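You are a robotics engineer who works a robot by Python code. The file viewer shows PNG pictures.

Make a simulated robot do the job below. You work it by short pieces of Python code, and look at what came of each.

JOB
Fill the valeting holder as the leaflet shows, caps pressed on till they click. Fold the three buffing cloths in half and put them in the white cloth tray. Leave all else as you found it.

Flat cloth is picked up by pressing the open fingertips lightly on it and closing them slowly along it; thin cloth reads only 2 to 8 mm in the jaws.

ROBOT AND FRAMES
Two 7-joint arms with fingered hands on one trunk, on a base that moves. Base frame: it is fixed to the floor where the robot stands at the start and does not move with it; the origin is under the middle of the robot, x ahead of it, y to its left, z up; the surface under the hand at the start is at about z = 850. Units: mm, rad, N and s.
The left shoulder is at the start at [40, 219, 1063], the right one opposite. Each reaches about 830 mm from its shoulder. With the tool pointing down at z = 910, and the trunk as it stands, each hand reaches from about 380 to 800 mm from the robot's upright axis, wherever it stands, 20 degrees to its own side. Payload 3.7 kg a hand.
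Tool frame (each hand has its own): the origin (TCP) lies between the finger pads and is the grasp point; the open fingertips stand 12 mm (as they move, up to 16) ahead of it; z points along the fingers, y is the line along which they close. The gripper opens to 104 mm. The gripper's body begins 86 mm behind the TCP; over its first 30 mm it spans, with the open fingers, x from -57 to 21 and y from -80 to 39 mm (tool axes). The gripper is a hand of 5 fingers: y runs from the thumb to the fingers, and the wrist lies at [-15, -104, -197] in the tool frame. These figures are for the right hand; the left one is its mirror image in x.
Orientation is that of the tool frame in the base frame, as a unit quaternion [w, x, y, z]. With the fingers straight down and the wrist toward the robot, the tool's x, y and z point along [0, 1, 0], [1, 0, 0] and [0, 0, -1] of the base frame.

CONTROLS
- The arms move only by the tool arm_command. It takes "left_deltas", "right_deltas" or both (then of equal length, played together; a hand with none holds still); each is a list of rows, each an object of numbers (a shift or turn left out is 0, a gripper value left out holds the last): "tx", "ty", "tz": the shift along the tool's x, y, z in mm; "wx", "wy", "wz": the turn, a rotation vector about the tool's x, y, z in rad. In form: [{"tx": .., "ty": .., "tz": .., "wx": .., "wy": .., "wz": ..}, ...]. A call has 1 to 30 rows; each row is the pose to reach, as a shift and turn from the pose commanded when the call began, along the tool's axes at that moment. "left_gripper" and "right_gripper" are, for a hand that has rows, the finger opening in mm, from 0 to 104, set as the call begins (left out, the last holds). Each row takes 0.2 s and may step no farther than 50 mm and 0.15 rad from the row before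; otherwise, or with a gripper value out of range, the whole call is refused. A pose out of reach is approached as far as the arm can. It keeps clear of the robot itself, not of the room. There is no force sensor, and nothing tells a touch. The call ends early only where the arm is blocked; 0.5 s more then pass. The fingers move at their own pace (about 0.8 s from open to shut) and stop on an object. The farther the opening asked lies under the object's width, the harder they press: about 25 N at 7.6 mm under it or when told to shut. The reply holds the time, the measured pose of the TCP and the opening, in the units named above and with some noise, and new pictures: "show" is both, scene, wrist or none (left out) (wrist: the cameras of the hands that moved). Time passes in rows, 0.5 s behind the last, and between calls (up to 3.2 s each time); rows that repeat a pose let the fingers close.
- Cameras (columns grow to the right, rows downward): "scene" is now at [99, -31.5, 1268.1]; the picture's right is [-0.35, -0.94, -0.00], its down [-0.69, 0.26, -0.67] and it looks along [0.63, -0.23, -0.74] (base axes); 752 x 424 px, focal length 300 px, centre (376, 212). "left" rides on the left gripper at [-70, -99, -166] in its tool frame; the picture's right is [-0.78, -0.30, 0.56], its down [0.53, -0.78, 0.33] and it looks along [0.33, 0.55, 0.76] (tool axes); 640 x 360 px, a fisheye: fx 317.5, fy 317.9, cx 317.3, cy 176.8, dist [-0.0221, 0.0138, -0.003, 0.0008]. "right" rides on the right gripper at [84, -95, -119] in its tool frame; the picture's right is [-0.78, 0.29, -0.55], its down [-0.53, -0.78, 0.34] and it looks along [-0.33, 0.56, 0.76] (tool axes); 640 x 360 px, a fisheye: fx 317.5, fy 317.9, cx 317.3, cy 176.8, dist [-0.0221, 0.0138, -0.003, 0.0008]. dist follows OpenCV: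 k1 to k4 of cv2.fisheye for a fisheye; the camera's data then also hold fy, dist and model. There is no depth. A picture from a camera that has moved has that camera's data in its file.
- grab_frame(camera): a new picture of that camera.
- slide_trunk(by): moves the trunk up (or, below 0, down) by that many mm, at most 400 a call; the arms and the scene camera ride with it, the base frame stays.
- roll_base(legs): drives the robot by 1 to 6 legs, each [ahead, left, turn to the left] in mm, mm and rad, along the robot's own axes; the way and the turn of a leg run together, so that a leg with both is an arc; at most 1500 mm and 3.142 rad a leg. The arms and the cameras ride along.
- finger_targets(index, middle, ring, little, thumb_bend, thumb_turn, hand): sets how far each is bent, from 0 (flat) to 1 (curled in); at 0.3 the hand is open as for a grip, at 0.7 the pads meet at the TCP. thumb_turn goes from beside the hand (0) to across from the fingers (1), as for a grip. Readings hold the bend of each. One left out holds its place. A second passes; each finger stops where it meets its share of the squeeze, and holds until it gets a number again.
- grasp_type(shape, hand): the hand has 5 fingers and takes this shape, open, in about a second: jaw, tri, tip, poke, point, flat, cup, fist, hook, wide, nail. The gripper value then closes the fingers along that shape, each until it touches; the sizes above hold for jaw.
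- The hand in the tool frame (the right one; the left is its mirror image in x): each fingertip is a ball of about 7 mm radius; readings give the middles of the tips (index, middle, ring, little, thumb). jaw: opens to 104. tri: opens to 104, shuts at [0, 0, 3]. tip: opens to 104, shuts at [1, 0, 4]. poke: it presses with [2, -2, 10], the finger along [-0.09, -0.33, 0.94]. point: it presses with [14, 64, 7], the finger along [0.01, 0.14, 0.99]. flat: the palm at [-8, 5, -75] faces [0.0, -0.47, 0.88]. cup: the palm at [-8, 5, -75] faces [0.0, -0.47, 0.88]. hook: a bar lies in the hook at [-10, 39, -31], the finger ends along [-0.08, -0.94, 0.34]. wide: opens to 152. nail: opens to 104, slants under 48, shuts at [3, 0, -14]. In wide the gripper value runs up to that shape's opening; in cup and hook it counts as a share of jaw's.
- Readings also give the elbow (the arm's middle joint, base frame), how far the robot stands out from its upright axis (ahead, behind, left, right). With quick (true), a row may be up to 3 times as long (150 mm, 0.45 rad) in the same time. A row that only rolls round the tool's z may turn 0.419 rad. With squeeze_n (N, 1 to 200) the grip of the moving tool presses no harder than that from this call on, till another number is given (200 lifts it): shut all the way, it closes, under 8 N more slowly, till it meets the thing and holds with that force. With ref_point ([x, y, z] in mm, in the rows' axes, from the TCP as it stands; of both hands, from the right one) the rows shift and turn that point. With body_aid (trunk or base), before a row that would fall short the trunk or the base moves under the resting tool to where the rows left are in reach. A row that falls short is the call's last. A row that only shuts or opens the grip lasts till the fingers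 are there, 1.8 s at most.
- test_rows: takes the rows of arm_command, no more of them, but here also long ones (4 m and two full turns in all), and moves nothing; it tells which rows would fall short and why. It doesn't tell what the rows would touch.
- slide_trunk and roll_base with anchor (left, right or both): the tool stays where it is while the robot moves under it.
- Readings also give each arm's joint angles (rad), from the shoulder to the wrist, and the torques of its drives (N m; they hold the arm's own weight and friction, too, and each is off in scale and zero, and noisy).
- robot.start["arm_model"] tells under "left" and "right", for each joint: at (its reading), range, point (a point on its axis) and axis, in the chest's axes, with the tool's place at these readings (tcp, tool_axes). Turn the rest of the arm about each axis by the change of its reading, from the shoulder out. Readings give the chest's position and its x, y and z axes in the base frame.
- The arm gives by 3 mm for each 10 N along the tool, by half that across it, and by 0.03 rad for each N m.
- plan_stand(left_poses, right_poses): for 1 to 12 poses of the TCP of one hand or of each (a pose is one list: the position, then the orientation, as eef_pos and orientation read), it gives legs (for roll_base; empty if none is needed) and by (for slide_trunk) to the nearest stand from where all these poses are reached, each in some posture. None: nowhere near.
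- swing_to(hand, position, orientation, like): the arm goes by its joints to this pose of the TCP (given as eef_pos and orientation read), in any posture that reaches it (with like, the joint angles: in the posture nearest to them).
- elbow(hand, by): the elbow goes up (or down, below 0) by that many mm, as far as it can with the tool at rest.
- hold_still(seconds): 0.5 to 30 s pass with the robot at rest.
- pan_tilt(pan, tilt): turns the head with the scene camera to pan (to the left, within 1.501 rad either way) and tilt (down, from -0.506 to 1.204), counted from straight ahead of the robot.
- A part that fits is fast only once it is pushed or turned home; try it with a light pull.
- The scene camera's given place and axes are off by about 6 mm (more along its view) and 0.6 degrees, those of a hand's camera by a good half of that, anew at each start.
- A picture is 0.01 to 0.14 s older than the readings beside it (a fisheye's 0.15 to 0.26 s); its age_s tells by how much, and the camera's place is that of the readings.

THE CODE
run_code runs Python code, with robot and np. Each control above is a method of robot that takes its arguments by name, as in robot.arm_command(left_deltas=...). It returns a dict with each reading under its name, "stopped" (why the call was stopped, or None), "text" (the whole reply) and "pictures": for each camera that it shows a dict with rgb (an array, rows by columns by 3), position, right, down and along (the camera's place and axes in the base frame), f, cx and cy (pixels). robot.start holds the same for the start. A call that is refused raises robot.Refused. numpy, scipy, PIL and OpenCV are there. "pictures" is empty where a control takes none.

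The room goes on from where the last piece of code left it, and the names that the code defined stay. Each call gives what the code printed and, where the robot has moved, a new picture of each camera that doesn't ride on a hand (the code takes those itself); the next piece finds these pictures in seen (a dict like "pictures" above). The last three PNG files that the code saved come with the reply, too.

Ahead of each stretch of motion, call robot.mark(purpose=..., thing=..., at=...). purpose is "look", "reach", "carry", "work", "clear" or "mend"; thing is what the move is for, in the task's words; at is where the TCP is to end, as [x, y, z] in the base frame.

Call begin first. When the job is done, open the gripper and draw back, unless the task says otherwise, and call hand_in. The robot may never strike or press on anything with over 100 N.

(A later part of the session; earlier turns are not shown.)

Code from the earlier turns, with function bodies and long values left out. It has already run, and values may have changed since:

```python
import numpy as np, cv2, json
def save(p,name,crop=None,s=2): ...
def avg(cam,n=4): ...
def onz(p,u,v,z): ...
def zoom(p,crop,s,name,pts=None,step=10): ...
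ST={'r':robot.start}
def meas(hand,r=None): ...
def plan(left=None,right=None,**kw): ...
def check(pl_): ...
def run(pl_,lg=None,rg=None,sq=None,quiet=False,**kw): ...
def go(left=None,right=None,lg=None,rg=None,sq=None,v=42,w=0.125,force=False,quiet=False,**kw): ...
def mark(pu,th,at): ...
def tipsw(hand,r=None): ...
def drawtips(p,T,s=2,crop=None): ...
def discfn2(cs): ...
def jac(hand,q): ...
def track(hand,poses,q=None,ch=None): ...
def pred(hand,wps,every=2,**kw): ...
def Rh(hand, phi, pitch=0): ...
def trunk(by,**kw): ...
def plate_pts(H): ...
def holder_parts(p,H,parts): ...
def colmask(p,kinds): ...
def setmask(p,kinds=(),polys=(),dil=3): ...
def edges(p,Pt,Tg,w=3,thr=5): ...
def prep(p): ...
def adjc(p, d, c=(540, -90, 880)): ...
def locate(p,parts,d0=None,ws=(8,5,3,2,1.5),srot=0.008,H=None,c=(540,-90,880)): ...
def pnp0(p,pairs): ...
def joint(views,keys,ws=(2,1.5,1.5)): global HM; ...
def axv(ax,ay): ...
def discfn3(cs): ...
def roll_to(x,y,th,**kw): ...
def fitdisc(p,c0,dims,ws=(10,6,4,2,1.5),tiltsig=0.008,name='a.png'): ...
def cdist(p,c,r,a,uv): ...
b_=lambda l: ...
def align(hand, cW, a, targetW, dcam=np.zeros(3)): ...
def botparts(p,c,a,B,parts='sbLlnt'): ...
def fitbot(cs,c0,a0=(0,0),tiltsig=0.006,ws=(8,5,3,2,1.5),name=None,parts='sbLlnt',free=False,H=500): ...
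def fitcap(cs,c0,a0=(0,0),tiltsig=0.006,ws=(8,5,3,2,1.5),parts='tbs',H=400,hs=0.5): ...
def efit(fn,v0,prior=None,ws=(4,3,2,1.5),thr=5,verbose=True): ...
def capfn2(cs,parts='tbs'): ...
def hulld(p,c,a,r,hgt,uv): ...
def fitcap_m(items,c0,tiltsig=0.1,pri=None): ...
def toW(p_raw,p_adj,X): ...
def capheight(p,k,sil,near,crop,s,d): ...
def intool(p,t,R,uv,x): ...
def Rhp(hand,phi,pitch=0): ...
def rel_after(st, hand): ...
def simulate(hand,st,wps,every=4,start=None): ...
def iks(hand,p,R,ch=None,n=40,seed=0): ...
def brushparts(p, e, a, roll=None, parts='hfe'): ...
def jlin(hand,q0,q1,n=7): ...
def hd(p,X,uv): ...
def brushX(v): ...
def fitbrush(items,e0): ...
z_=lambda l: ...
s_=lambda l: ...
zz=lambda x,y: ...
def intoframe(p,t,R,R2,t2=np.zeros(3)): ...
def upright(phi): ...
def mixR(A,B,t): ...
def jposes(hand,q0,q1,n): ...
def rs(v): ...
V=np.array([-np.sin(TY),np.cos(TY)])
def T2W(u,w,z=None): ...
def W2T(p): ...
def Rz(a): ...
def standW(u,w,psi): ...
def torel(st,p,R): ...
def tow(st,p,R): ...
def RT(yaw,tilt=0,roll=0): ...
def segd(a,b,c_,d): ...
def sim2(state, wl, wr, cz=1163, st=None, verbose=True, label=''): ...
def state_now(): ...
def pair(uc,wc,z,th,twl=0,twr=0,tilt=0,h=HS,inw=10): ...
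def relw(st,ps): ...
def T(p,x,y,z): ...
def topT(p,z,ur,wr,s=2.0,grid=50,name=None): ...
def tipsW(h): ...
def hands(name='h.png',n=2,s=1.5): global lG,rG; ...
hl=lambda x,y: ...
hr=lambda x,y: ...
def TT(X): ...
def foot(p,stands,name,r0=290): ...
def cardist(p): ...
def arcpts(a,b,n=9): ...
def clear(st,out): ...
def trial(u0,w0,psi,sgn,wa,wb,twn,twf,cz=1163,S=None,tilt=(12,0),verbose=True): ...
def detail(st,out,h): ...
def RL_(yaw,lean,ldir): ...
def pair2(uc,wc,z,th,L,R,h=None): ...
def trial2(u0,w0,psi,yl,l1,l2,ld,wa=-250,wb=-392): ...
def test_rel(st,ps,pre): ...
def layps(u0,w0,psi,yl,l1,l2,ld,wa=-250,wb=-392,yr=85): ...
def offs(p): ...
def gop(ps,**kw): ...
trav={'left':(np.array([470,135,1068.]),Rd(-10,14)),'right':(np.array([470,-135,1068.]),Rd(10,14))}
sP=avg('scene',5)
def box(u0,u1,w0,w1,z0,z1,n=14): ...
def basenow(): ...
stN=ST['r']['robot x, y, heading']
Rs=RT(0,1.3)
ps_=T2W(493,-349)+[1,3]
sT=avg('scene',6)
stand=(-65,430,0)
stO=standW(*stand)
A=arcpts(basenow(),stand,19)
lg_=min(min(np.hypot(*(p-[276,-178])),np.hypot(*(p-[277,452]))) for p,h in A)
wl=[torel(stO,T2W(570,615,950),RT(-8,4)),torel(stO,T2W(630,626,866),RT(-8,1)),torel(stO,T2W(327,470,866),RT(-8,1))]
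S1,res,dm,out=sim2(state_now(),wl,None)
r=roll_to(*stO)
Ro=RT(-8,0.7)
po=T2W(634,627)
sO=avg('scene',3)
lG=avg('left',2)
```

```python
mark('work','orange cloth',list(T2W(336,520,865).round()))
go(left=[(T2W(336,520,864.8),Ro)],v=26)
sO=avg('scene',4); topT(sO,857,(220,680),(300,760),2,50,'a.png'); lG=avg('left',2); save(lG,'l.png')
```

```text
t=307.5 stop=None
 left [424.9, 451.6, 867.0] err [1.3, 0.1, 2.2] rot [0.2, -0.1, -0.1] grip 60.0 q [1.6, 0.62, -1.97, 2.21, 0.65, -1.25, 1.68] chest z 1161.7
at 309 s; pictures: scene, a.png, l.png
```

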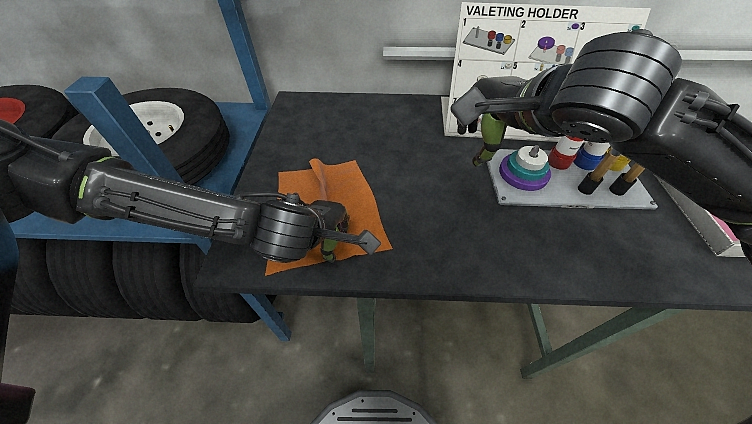

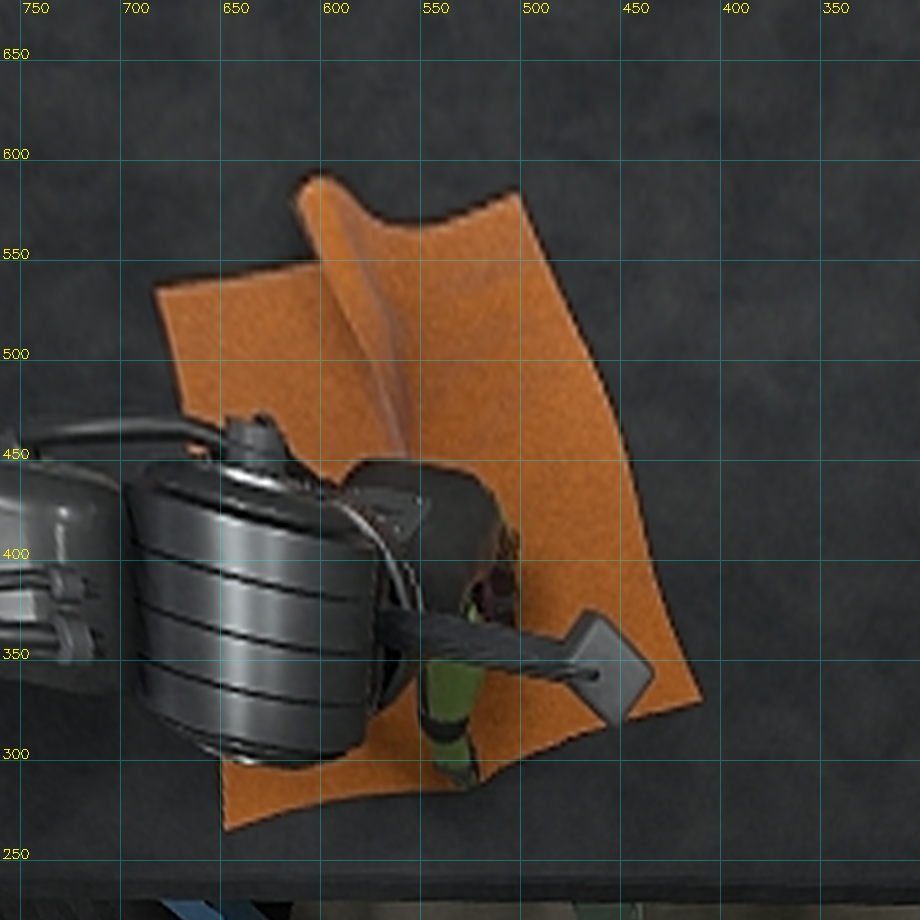

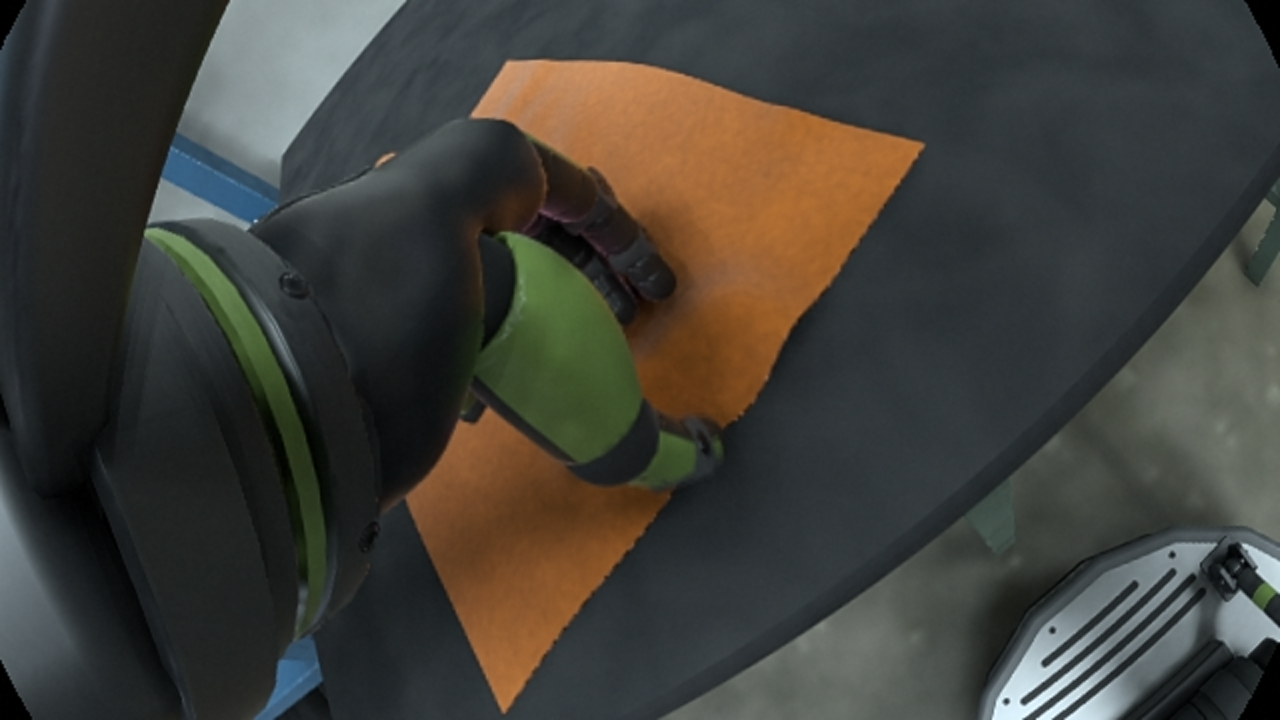

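```python
def rigid(A0,B0,A,B):
    A0,B0,A,B=map(lambda x:np.array(x,float),(A0,B0,A,B)); a=np.arctan2(*(B-A)[::-1])-np.arctan2(*(B0-A0)[::-1]); M=Rz(a)[:2,:2]
    return (lambda x:(A+B)/2+M@(np.asarray(x,float)-(A0+B0)/2)),np.degrees(a),np.linalg.norm(B-A)-np.linalg.norm(B0-A0)
fL,aL,dl=rigid((574,755),(849,748),(264.5,648),(535.5,682)); fR,aR,dr_=rigid((569,505),(840,497),(329.5,409),(584,501.5)); print(aL,dl,aR,dr_)
mL=np.array([711.5+8,722]); mR=np.array([704.5+8,526]); qL=fL(mL); qR=fR(mR); print(qL,qR,np.linalg.norm(qL-qR),np.linalg.norm(mL-mR))
oL=np.array([5.5,-0.5]); oR=np.array([2,9.0])
pL=T2W(*(qL+oL)); pR=T2W(*(qR+oR)); RL=RT(-11+aL-3,0.7); RR=RT(9+aR,1.2)
mark('mend','orange cloth',list(np.r_[pR,865].round()))
wl=[(T2W(340,526,890),Ro),(T2W(385,600,905),mixR(Ro,RL,0.6)),(np.r_[pL,879],RL)]; wr=[(T2W(400,340,1040),RT(14,10)),(T2W(440,440,950),RT(26,4)),(np.r_[pR,878],RR)]
stN=ST['r']['robot x, y, heading']
S1,res,dm,out=sim2(state_now(),[torel(stN,*w_) for w_ in wl],[torel(stN,*w_) for w_ in wr])
for nm,(p_,R_),cm in (('L',wl[-1],[-70,-99,-166]),('R',wr[-1],[84,-95,-125])): print(nm,'cam',TT(p_+R_@cm))
print(check(plan(wl,wr))[:120])
```

```text
8.609159384714676 -1.964562752965378 21.66496517007863 -0.3293924838406497
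[412.33 637.03] [454.96 481.44] 161.32675896670239 196.1249601657066
 N=8
   left err 0.0 margin 0.31(j4) elbow z 1170..1188 end [ 256.  453. 1177.] q [ 1.68  0.87 -2.01  1.96  0.82 -0.92  1.3 ]
   right err 0.0 margin 0.30(j4) elbow z 1037..1103 end [ 323. -282. 1038.] q [ 1.13  0.26 -1.27  1.53  0.72 -1.2   0.71]
   arm-arm 151
L cam [ 310.7  576.3 1043.8]
R cam [ 330.2  512.9 1001. ]
every row is in reach
left fingertips at the last pose, as now bent (base frame): [[551.0, 535.0, 875.0], [555.0, 553.0,
at 309 s; pictures: scene
```

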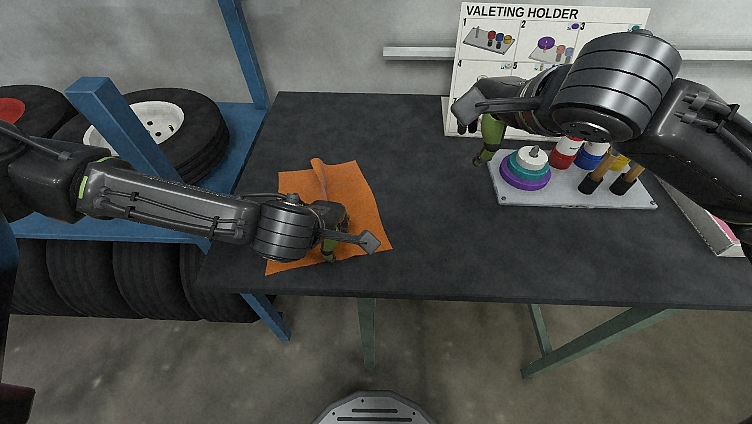

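```python
go(left=wl,right=wr,lg=52,rg=52,v=36)
sO=avg('scene',4); zoom(sO,(230,130,440,300),5,'a.png',np.vstack([tipsW('left'),tipsW('right')])); hands(n=2)
```

```text
t=311.9 stop=None
 left [524.4, 551.7, 878.2] err [-0.5, 0.1, -0.8] rot [-0.0, 0.2, 0.0] grip 51.5 q [1.68, 0.89, -2.01, 1.98, 0.81, -0.93, 1.31]
 right [536.6, 401.2, 878.3] err [-0.7, 0.4, 0.3] rot [0.0, -0.0, -0.0] grip 51.1 q [1.13, 0.27, -1.26, 1.56, 0.7, -1.22, 0.73] chest z 1163.6
at 312 s; pictures: scene, a.png, h.png
```

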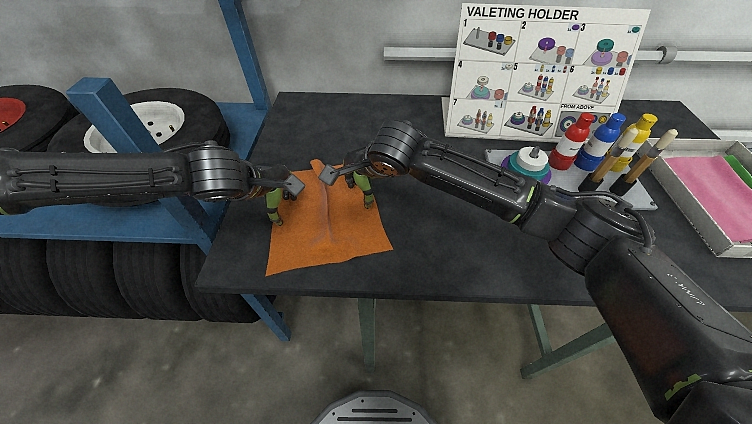

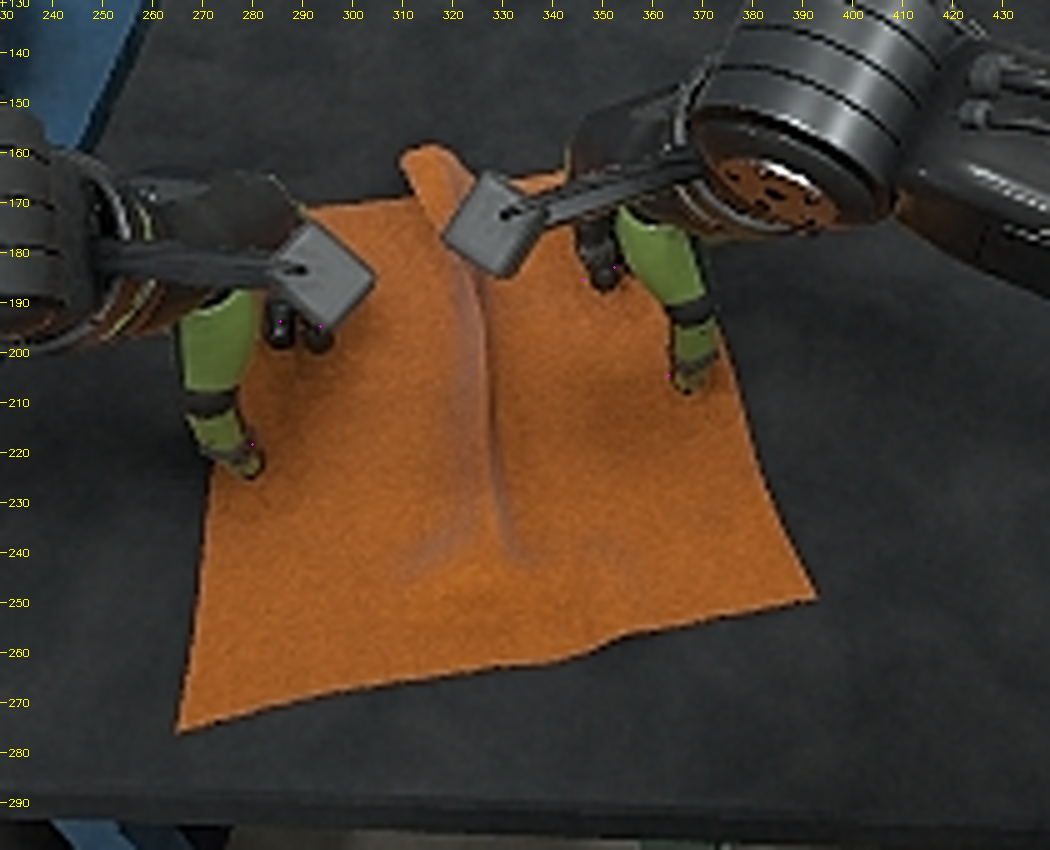

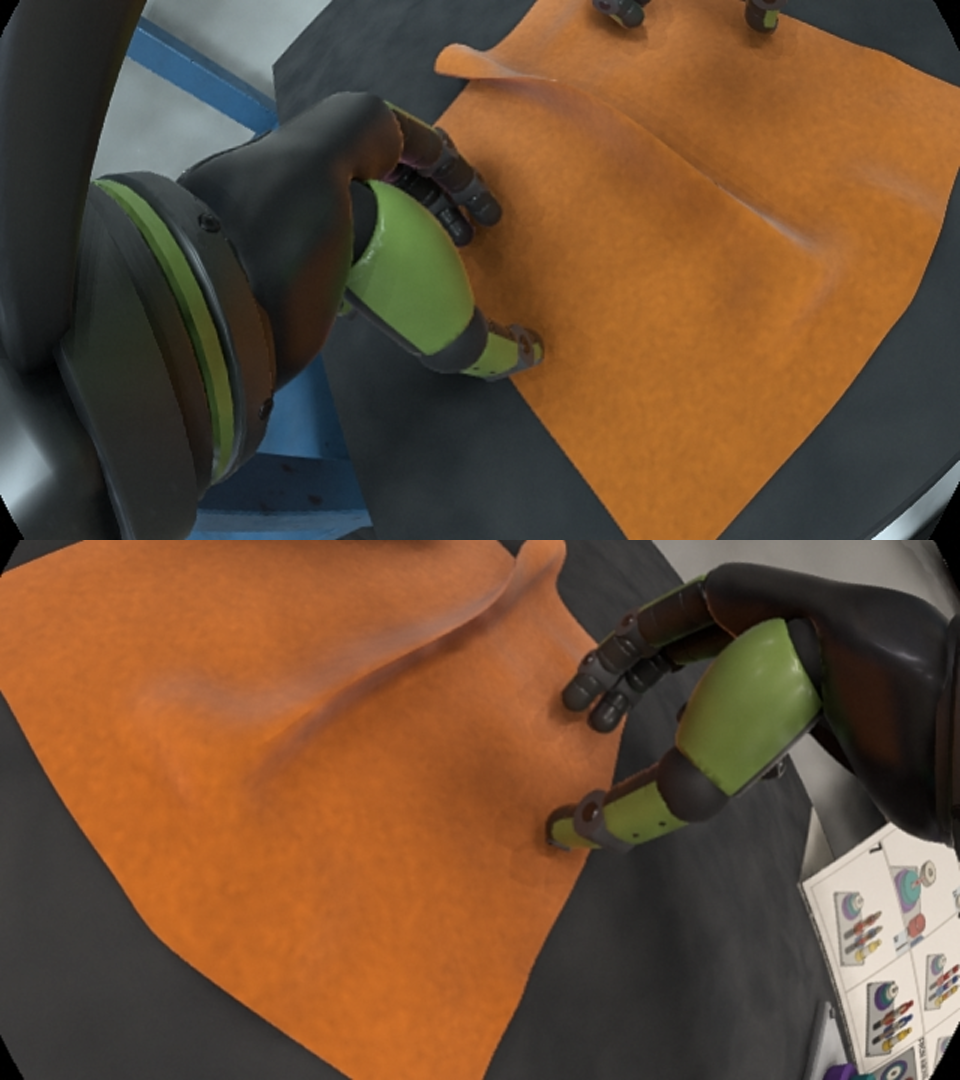

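```python
r=run({'left':[(np.r_[pL,z],RL) for z in (871,867,865)],'right':[(np.r_[pR,z],RR) for z in (871,867,865)]})
eL_=meas('left')[0][2]-865; eR_=meas('right')[0][2]-865
zL=865-max(0,1.6-eL_); zR=865-max(0,1.8-eR_)
qR2=fL(mR+[0,-1.5]); pR2=T2W(*(qR2+oR)); RR2=RT(9+aL,1.2)
go(left=[(np.r_[pL,zL],RL)],right=[(np.r_[pR2,zR],RR2)],v=9,w=0.05)
sO=avg('scene',4); zoom(sO,(230,130,440,300),5,'a.png'); topT(sO,857,(220,680),(340,760),2,50,'b.png'); hands(n=2)
```

```text
t=312.9 stop=None
 left [524.8, 551.3, 866.8] err [-0.1, -0.3, 1.8] rot [-0.1, 0.1, 0.1] grip 52.0 q [1.65, 0.88, -2.01, 1.97, 0.77, -0.92, 1.32]
 right [537.4, 401.4, 866.5] err [0.1, 0.6, 1.5] rot [0.0, 0.1, 0.2] grip 51.1 q [1.11, 0.26, -1.27, 1.54, 0.69, -1.19, 0.72] chest z 1163.5
t=314.8 stop=None
 left [524.8, 551.0, 866.8] err [-0.1, -0.6, 1.8] rot [-0.1, 0.1, 0.0] grip 52.1 q [1.65, 0.88, -2.01, 1.97, 0.78, -0.92, 1.32]
 right [510.2, 365.6, 865.9] err [-0.1, 1.3, 1.2] rot [-0.2, 0.3, -0.0] grip 51.8 q [1.07, 0.35, -1.26, 1.72, 0.57, -1.37, 0.99] chest z 1161.5
at 315 s; pictures: scene, a.png, b.png, h.png
```

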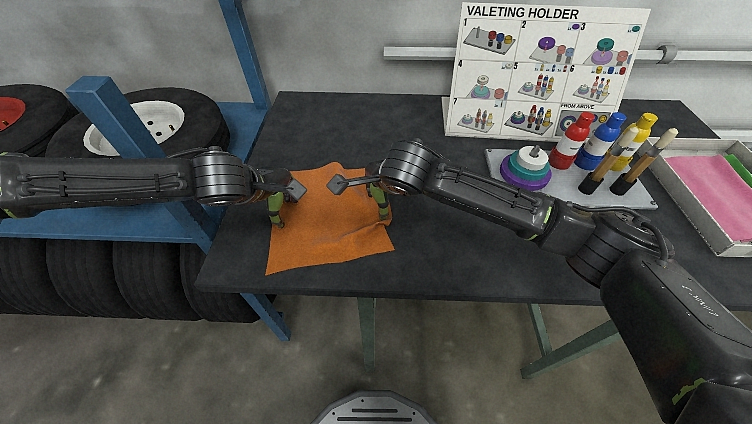

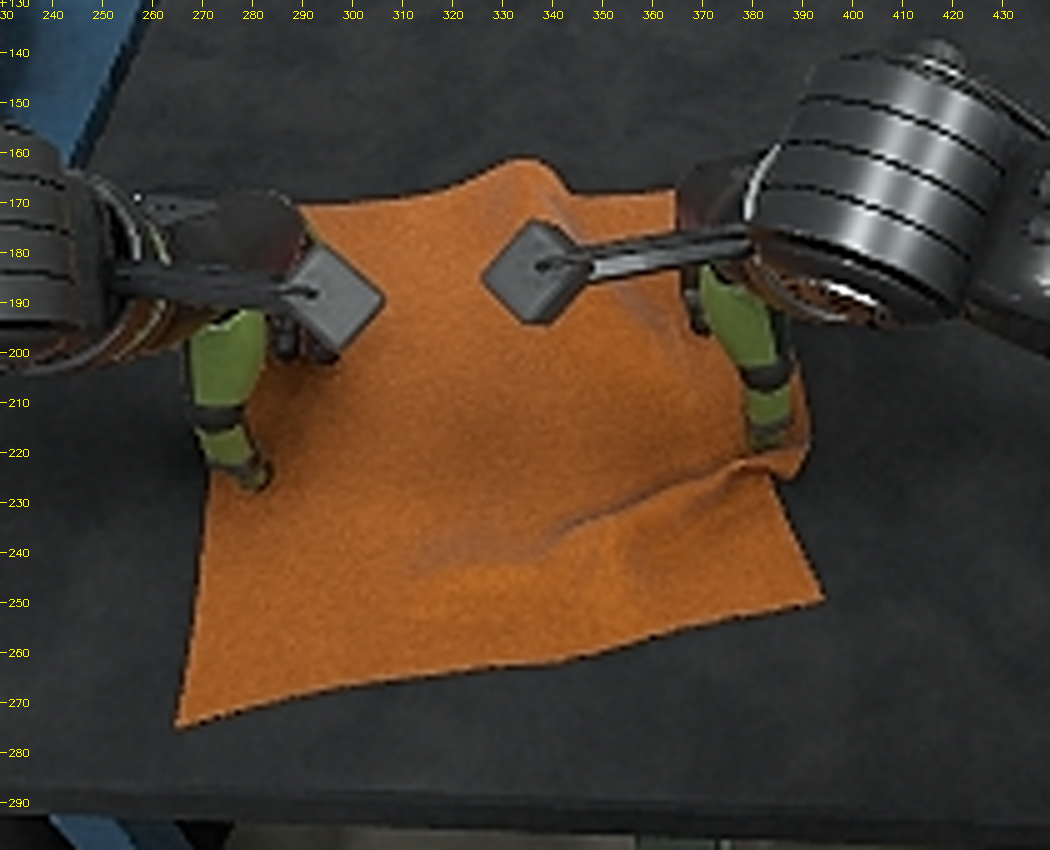

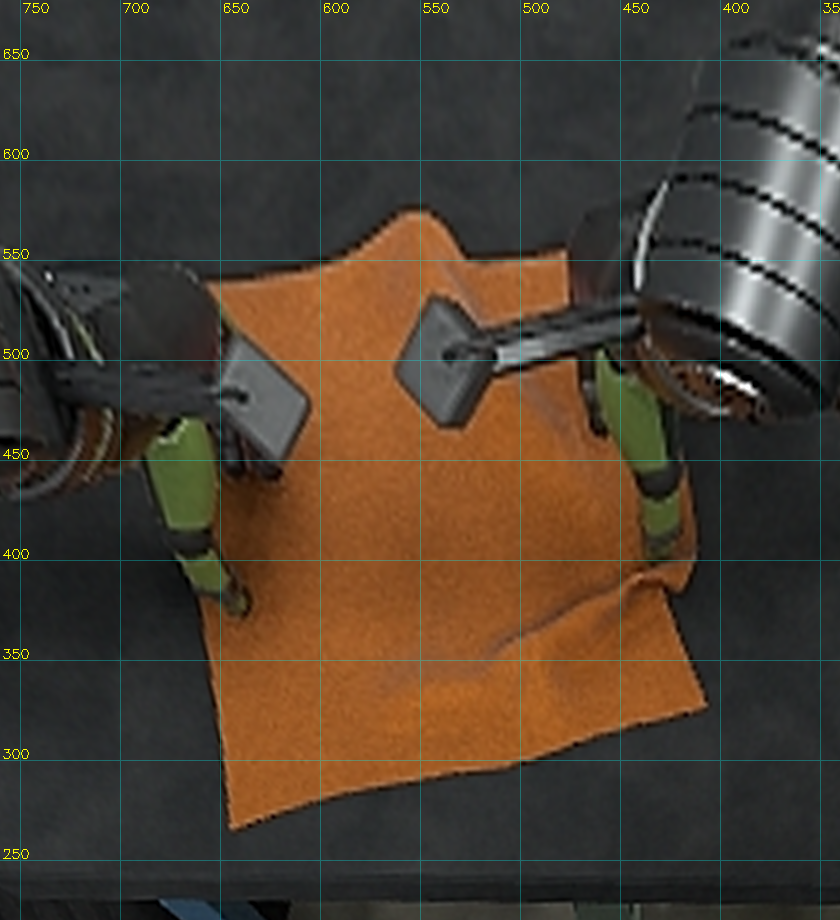

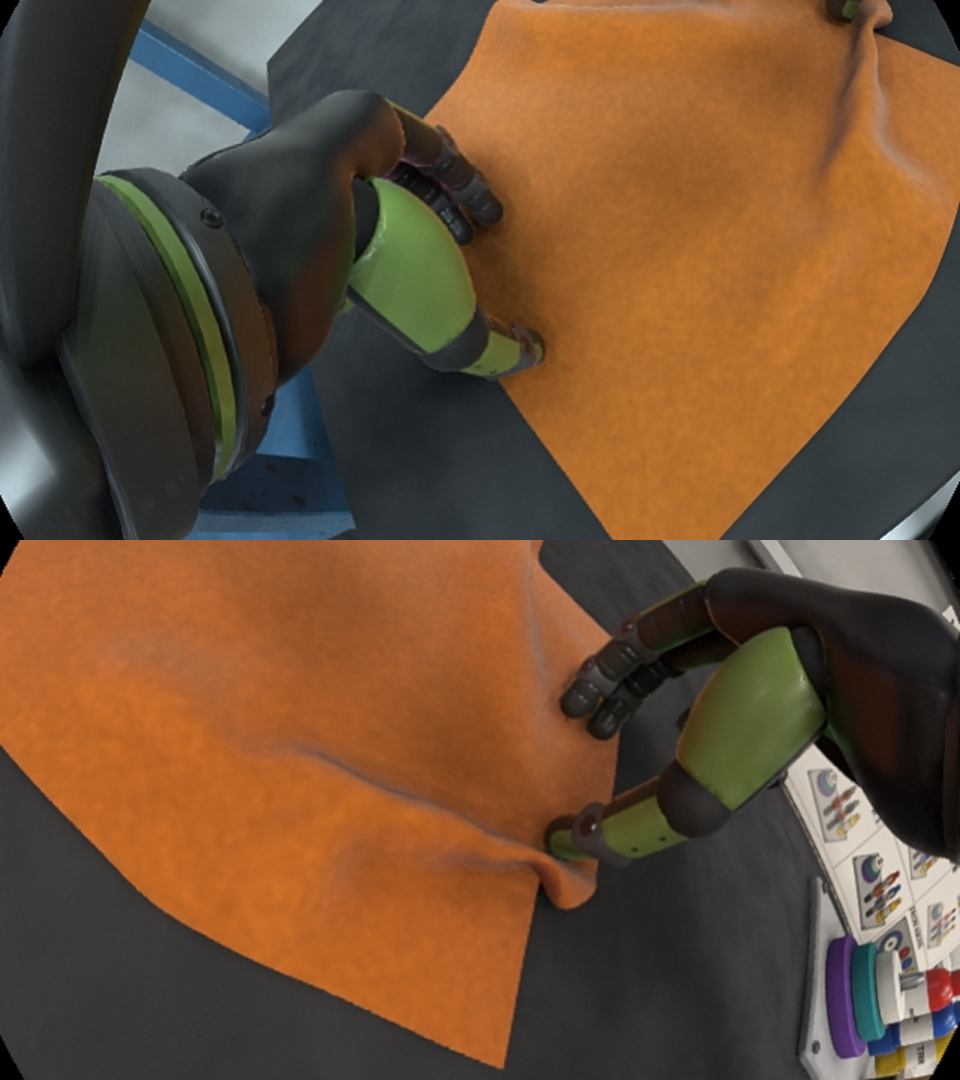

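```python
mark('work','orange cloth',list(np.r_[pR2,866].round()))
pR=pR2+1.0*V; RR=RR2
CL=(np.r_[pL,865.0],RL); CR=(np.r_[pR,864.3],RR)
r=run({'left':[CL]*3,'right':[CR]*3},lg=24,rg=24,sq=22)
print(r['left_fingertips'],r['right_fingertips'])
r=run({'left':[CL]*5,'right':[CR]*5},lg=0,rg=0)
print(r['left_fingertips'],r['right_fingertips']); hands(n=1)
sO=avg('scene',2); zoom(sO,(230,130,440,300),5,'a.png')
```

```text
t=316.0 stop=None
 left [524.9, 551.0, 864.9] err [-0.0, -0.6, -0.1] rot [-0.0, 0.2, 0.0] grip 20.6 q [1.65, 0.88, -2.01, 1.97, 0.78, -0.92, 1.32]
 right [510.4, 365.8, 864.4] err [-0.1, 0.5, 0.1] rot [-0.3, 0.4, 0.2] grip 15.3 q [1.07, 0.35, -1.27, 1.72, 0.56, -1.37, 0.99] chest z 1161.5
[[-8.2, 10.5, 0.5], [8.8, 9.2, -0.6], [24.9, -6.7, -59.1], [36.0, -8.6, -64.5], [-2.1, -1.7, -2.7]] [[6.7, 7.9, 1.9], [-9.1, 8.8, 0.3], [-25.5, -7.0, -60.0], [-35.9, -7.1, -66.6], [2.7, -6.0, -1.4]]
t=317.8 stop=None
 left [525.0, 551.1, 867.0] err [0.1, -0.5, 2.0] rot [-0.2, 0.1, 0.2] grip 0.0 q [1.65, 0.88, -2.01, 1.97, 0.78, -0.92, 1.32]
 right [510.1, 365.7, 866.2] err [-0.4, 0.4, 1.9] rot [-0.2, 0.3, 0.2] grip 1.6 q [1.07, 0.35, -1.26, 1.72, 0.57, -1.37, 0.99] chest z 1161.9
[[-9.8, 5.9, 4.4], [9.7, -1.7, -0.6], [24.4, -4.0, -64.5], [37.0, -5.1, -69.5], [-2.2, 3.0, -1.7]] [[6.6, 4.0, 3.9], [-13.6, 3.2, 3.4], [-25.3, -5.6, -66.1], [-37.4, -5.4, -69.9], [0.7, -8.6, 1.9]]
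at 318 s; pictures: scene, h.png, a.png
```

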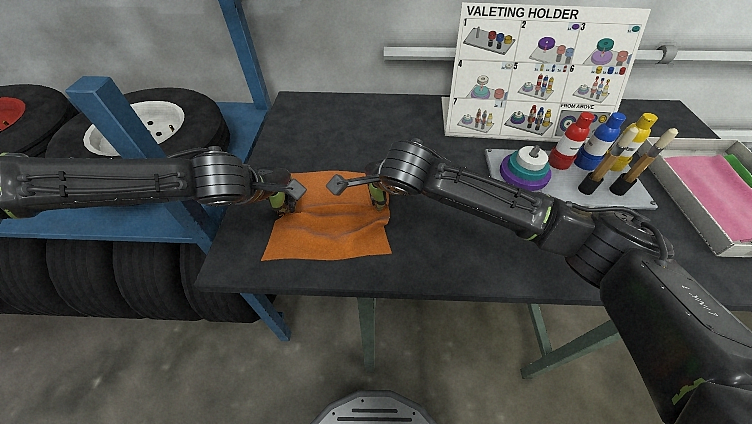

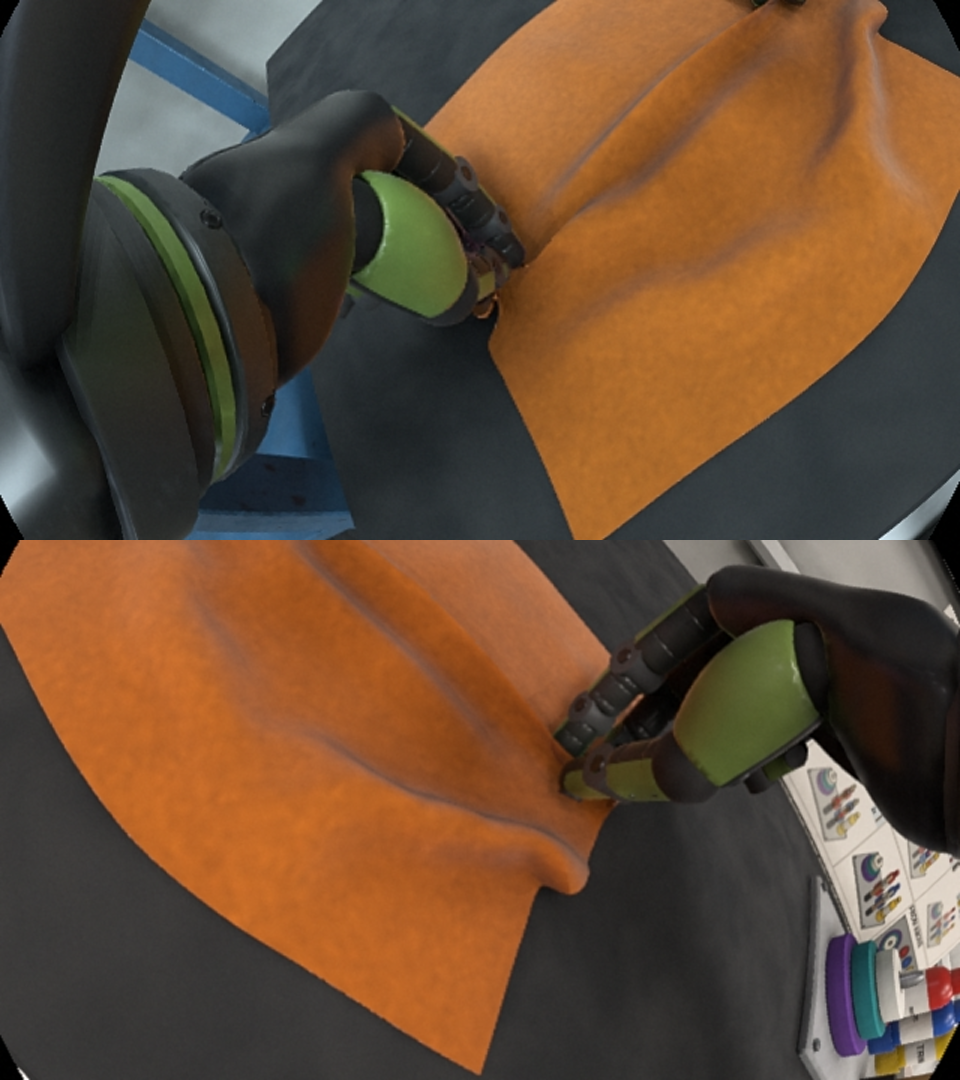

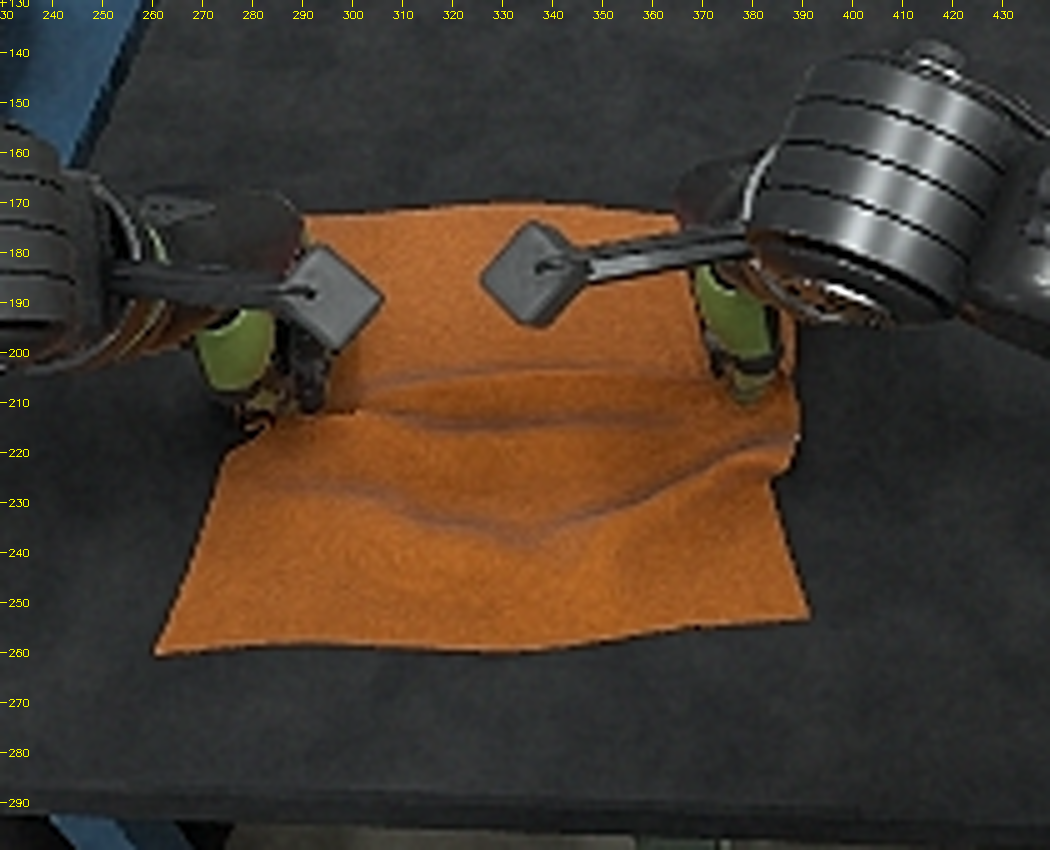

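```python
r=run({'left':[(np.r_[pL,z],RL) for z in (870,880,895,910)],'right':[(np.r_[pR,z],RR) for z in (870,880,895,910)]})
print(r['left_fingertips'],r['right_fingertips']); hands(n=2)
sO=avg('scene',3); zoom(sO,(230,130,440,300),5,'a.png'); topT(sO,857,(240,600),(380,720),2.5,50,'b.png'); print(TT(meas('left')[0]),TT(meas('right')[0]))
```

```text
t=319.2 stop=None
 left [524.6, 552.2, 910.3] err [-0.3, 0.6, 0.3] rot [-0.1, 0.1, 0.0] grip 0.0 q [1.77, 0.91, -2.0, 2.01, 0.91, -0.96, 1.25]
 right [509.9, 365.4, 910.4] err [-0.6, 0.1, 0.4] rot [-0.3, 0.3, 0.2] grip 1.4 q [1.14, 0.34, -1.22, 1.76, 0.64, -1.46, 0.97] chest z 1160.8
[[-5.4, 9.3, 5.2], [8.9, -6.0, -1.8], [24.4, -4.0, -64.5], [37.0, -5.1, -69.5], [-1.7, 3.1, -0.9]] [[3.9, 3.6, 4.5], [-11.5, 2.1, 2.9], [-25.3, -5.6, -66.1], [-37.4, -5.4, -69.9], [-0.3, -7.9, 2.0]]
[417.4 637.1 910.3] [436.3 450.7 910.4]
at 319 s; pictures: scene, h.png, a.png, b.png
```

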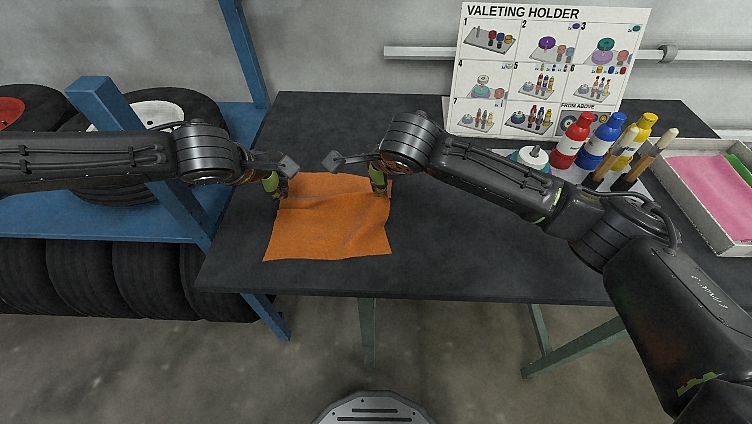

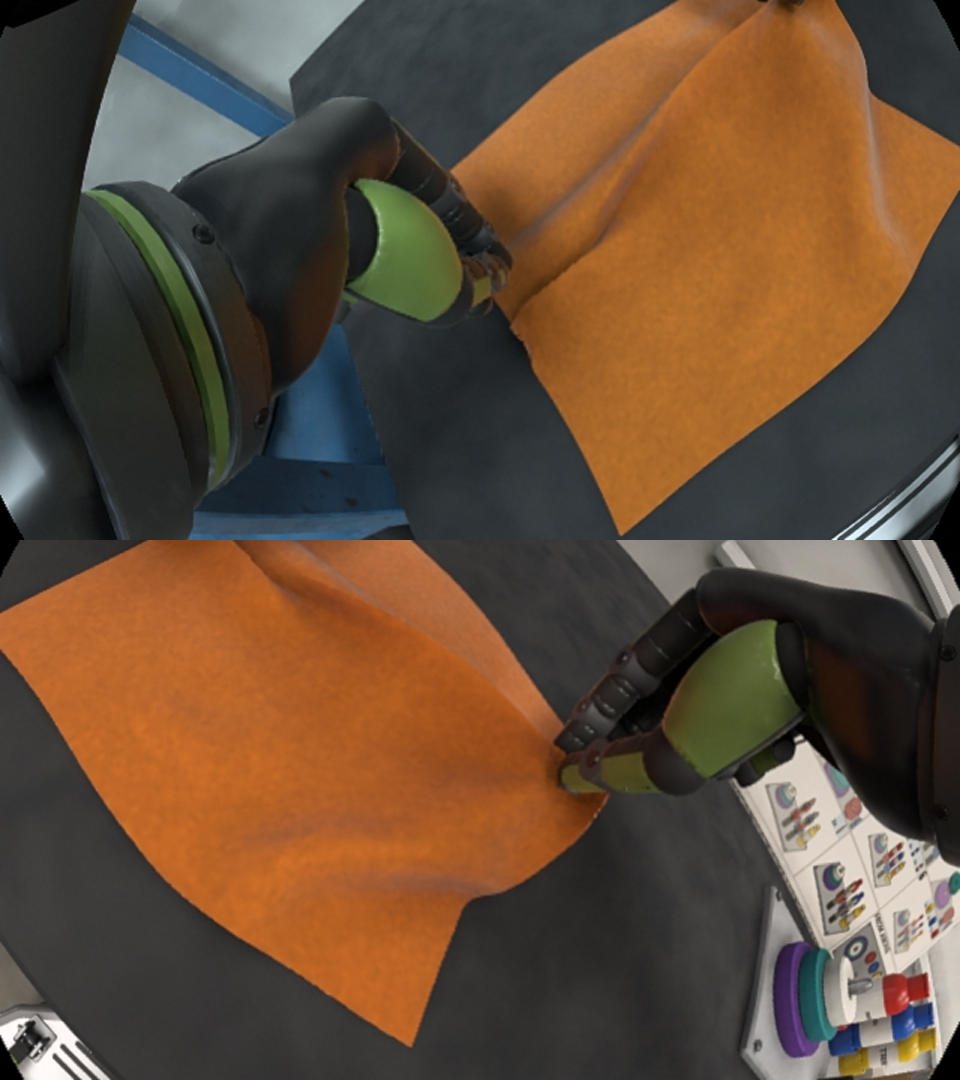

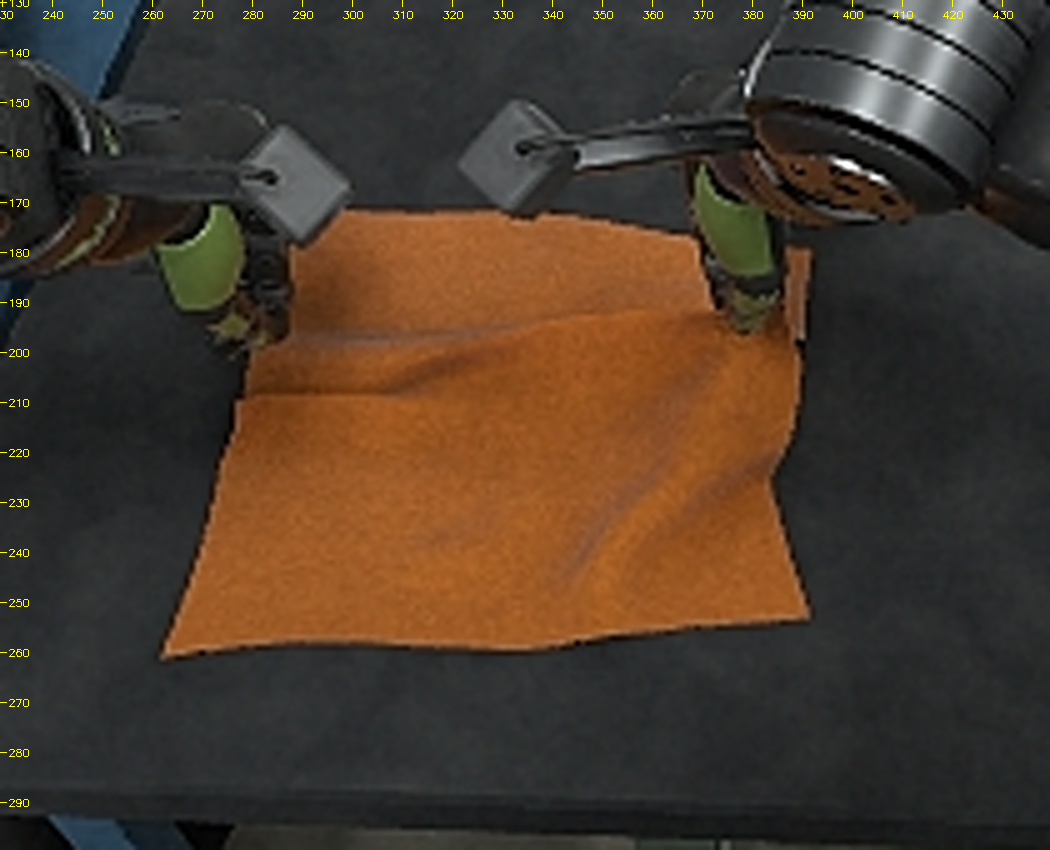

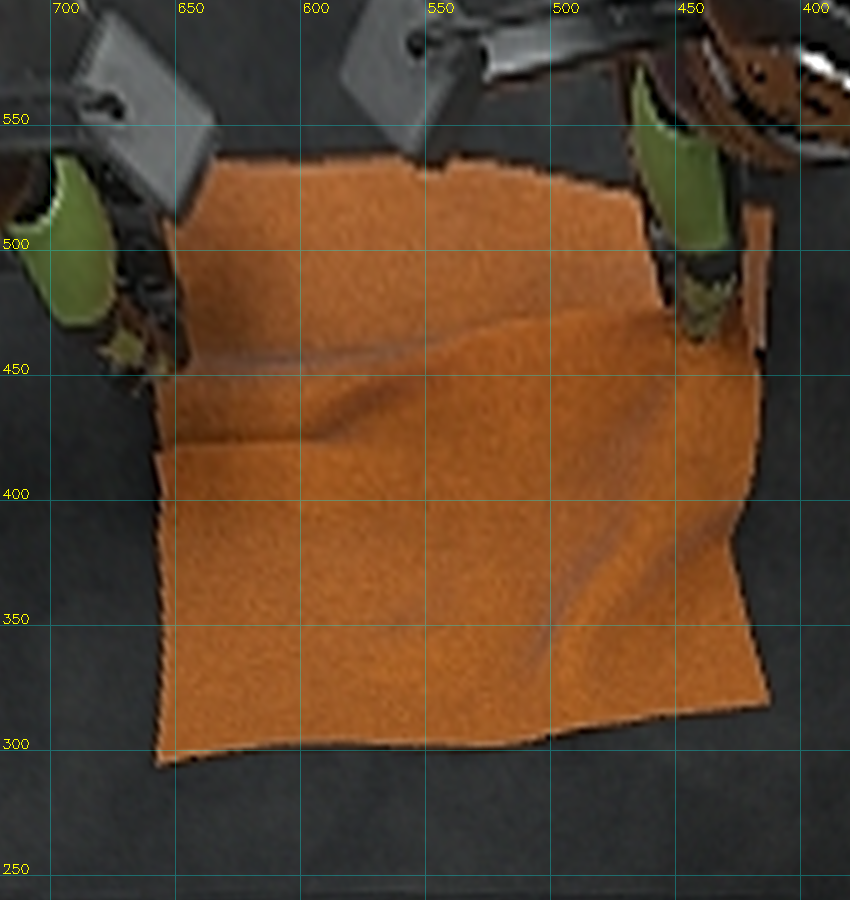

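```python
sO=avg('scene',8); rG=avg('right',4); lG=avg('left',4)
zoom(sO,(355,165,405,262),10,'a.png'); zoom(rG,(230,80,440,350),4,'b.png'); zoom(lG,(300,0,640,260),3.5,'c.png')
```

```text
at 319 s; pictures: a.png, b.png, c.png
```

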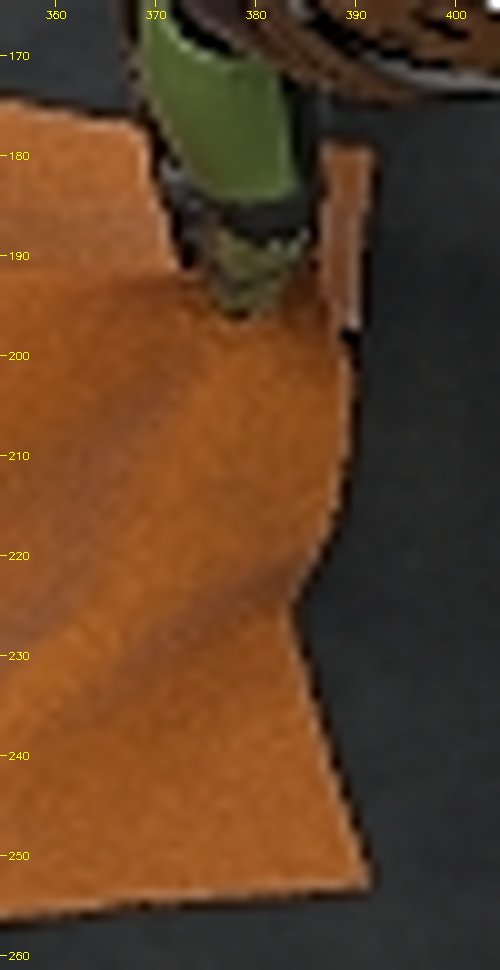

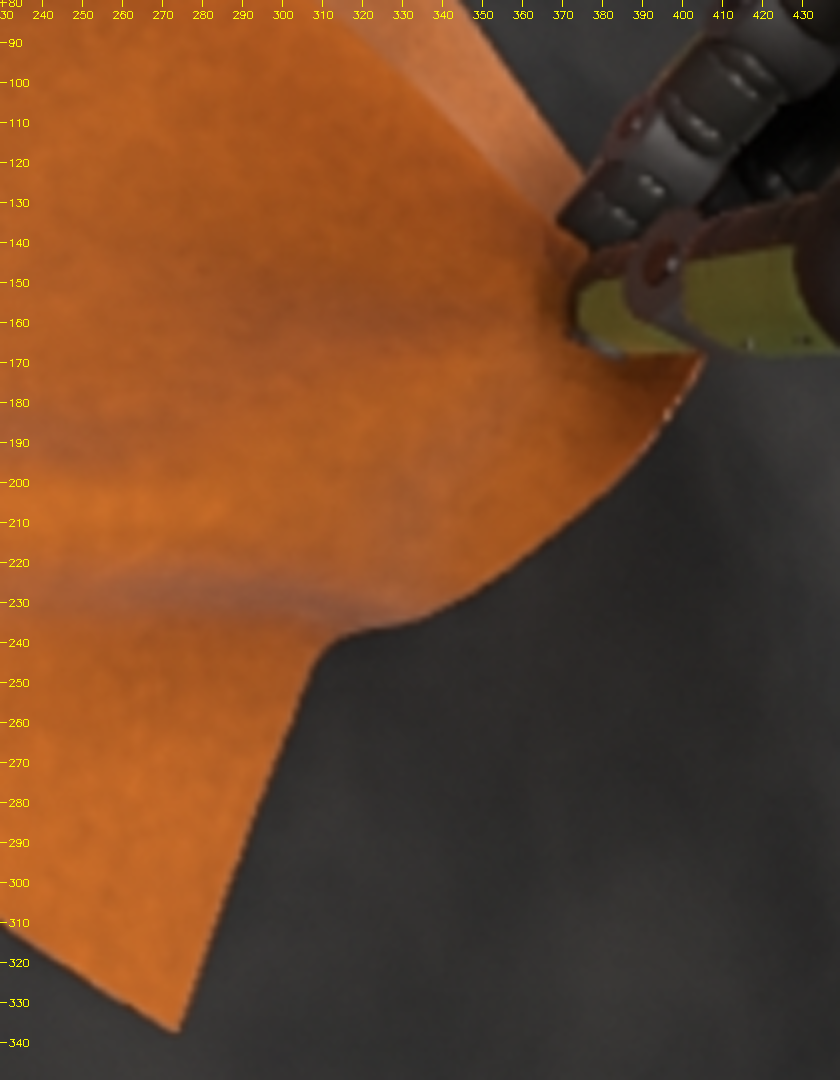

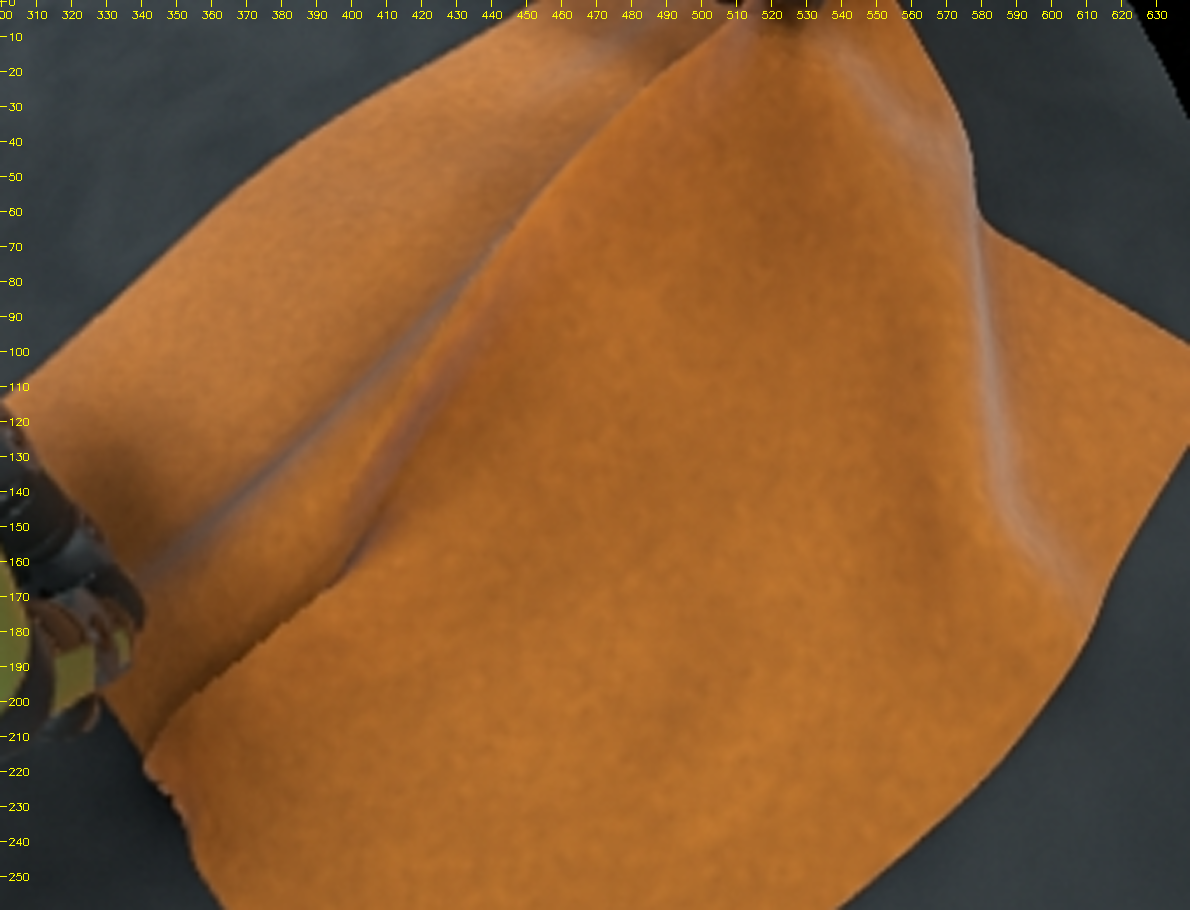

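```python
pL=T2W(421+5.5,622); RL=RT(-7,0.6)
mark('mend','orange cloth',list(np.r_[pL,866].round()))
go(left=[(np.r_[pL,905],RL),(np.r_[pL,882],RL)],lg=44,v=14)
sO=avg('scene',3); zoom(sO,(230,130,440,300),5,'a.png',tipsW('left')); hands(n=2)
```

```text
t=320.7 stop=None
 left [530.7, 535.0, 881.3] err [-0.1, -0.7, -0.7] rot [-0.1, 0.2, 0.3] grip 42.7 q [1.68, 0.84, -2.0, 1.95, 0.85, -0.93, 1.28] chest z 1160.9
at 321 s; pictures: scene, a.png, h.png
```

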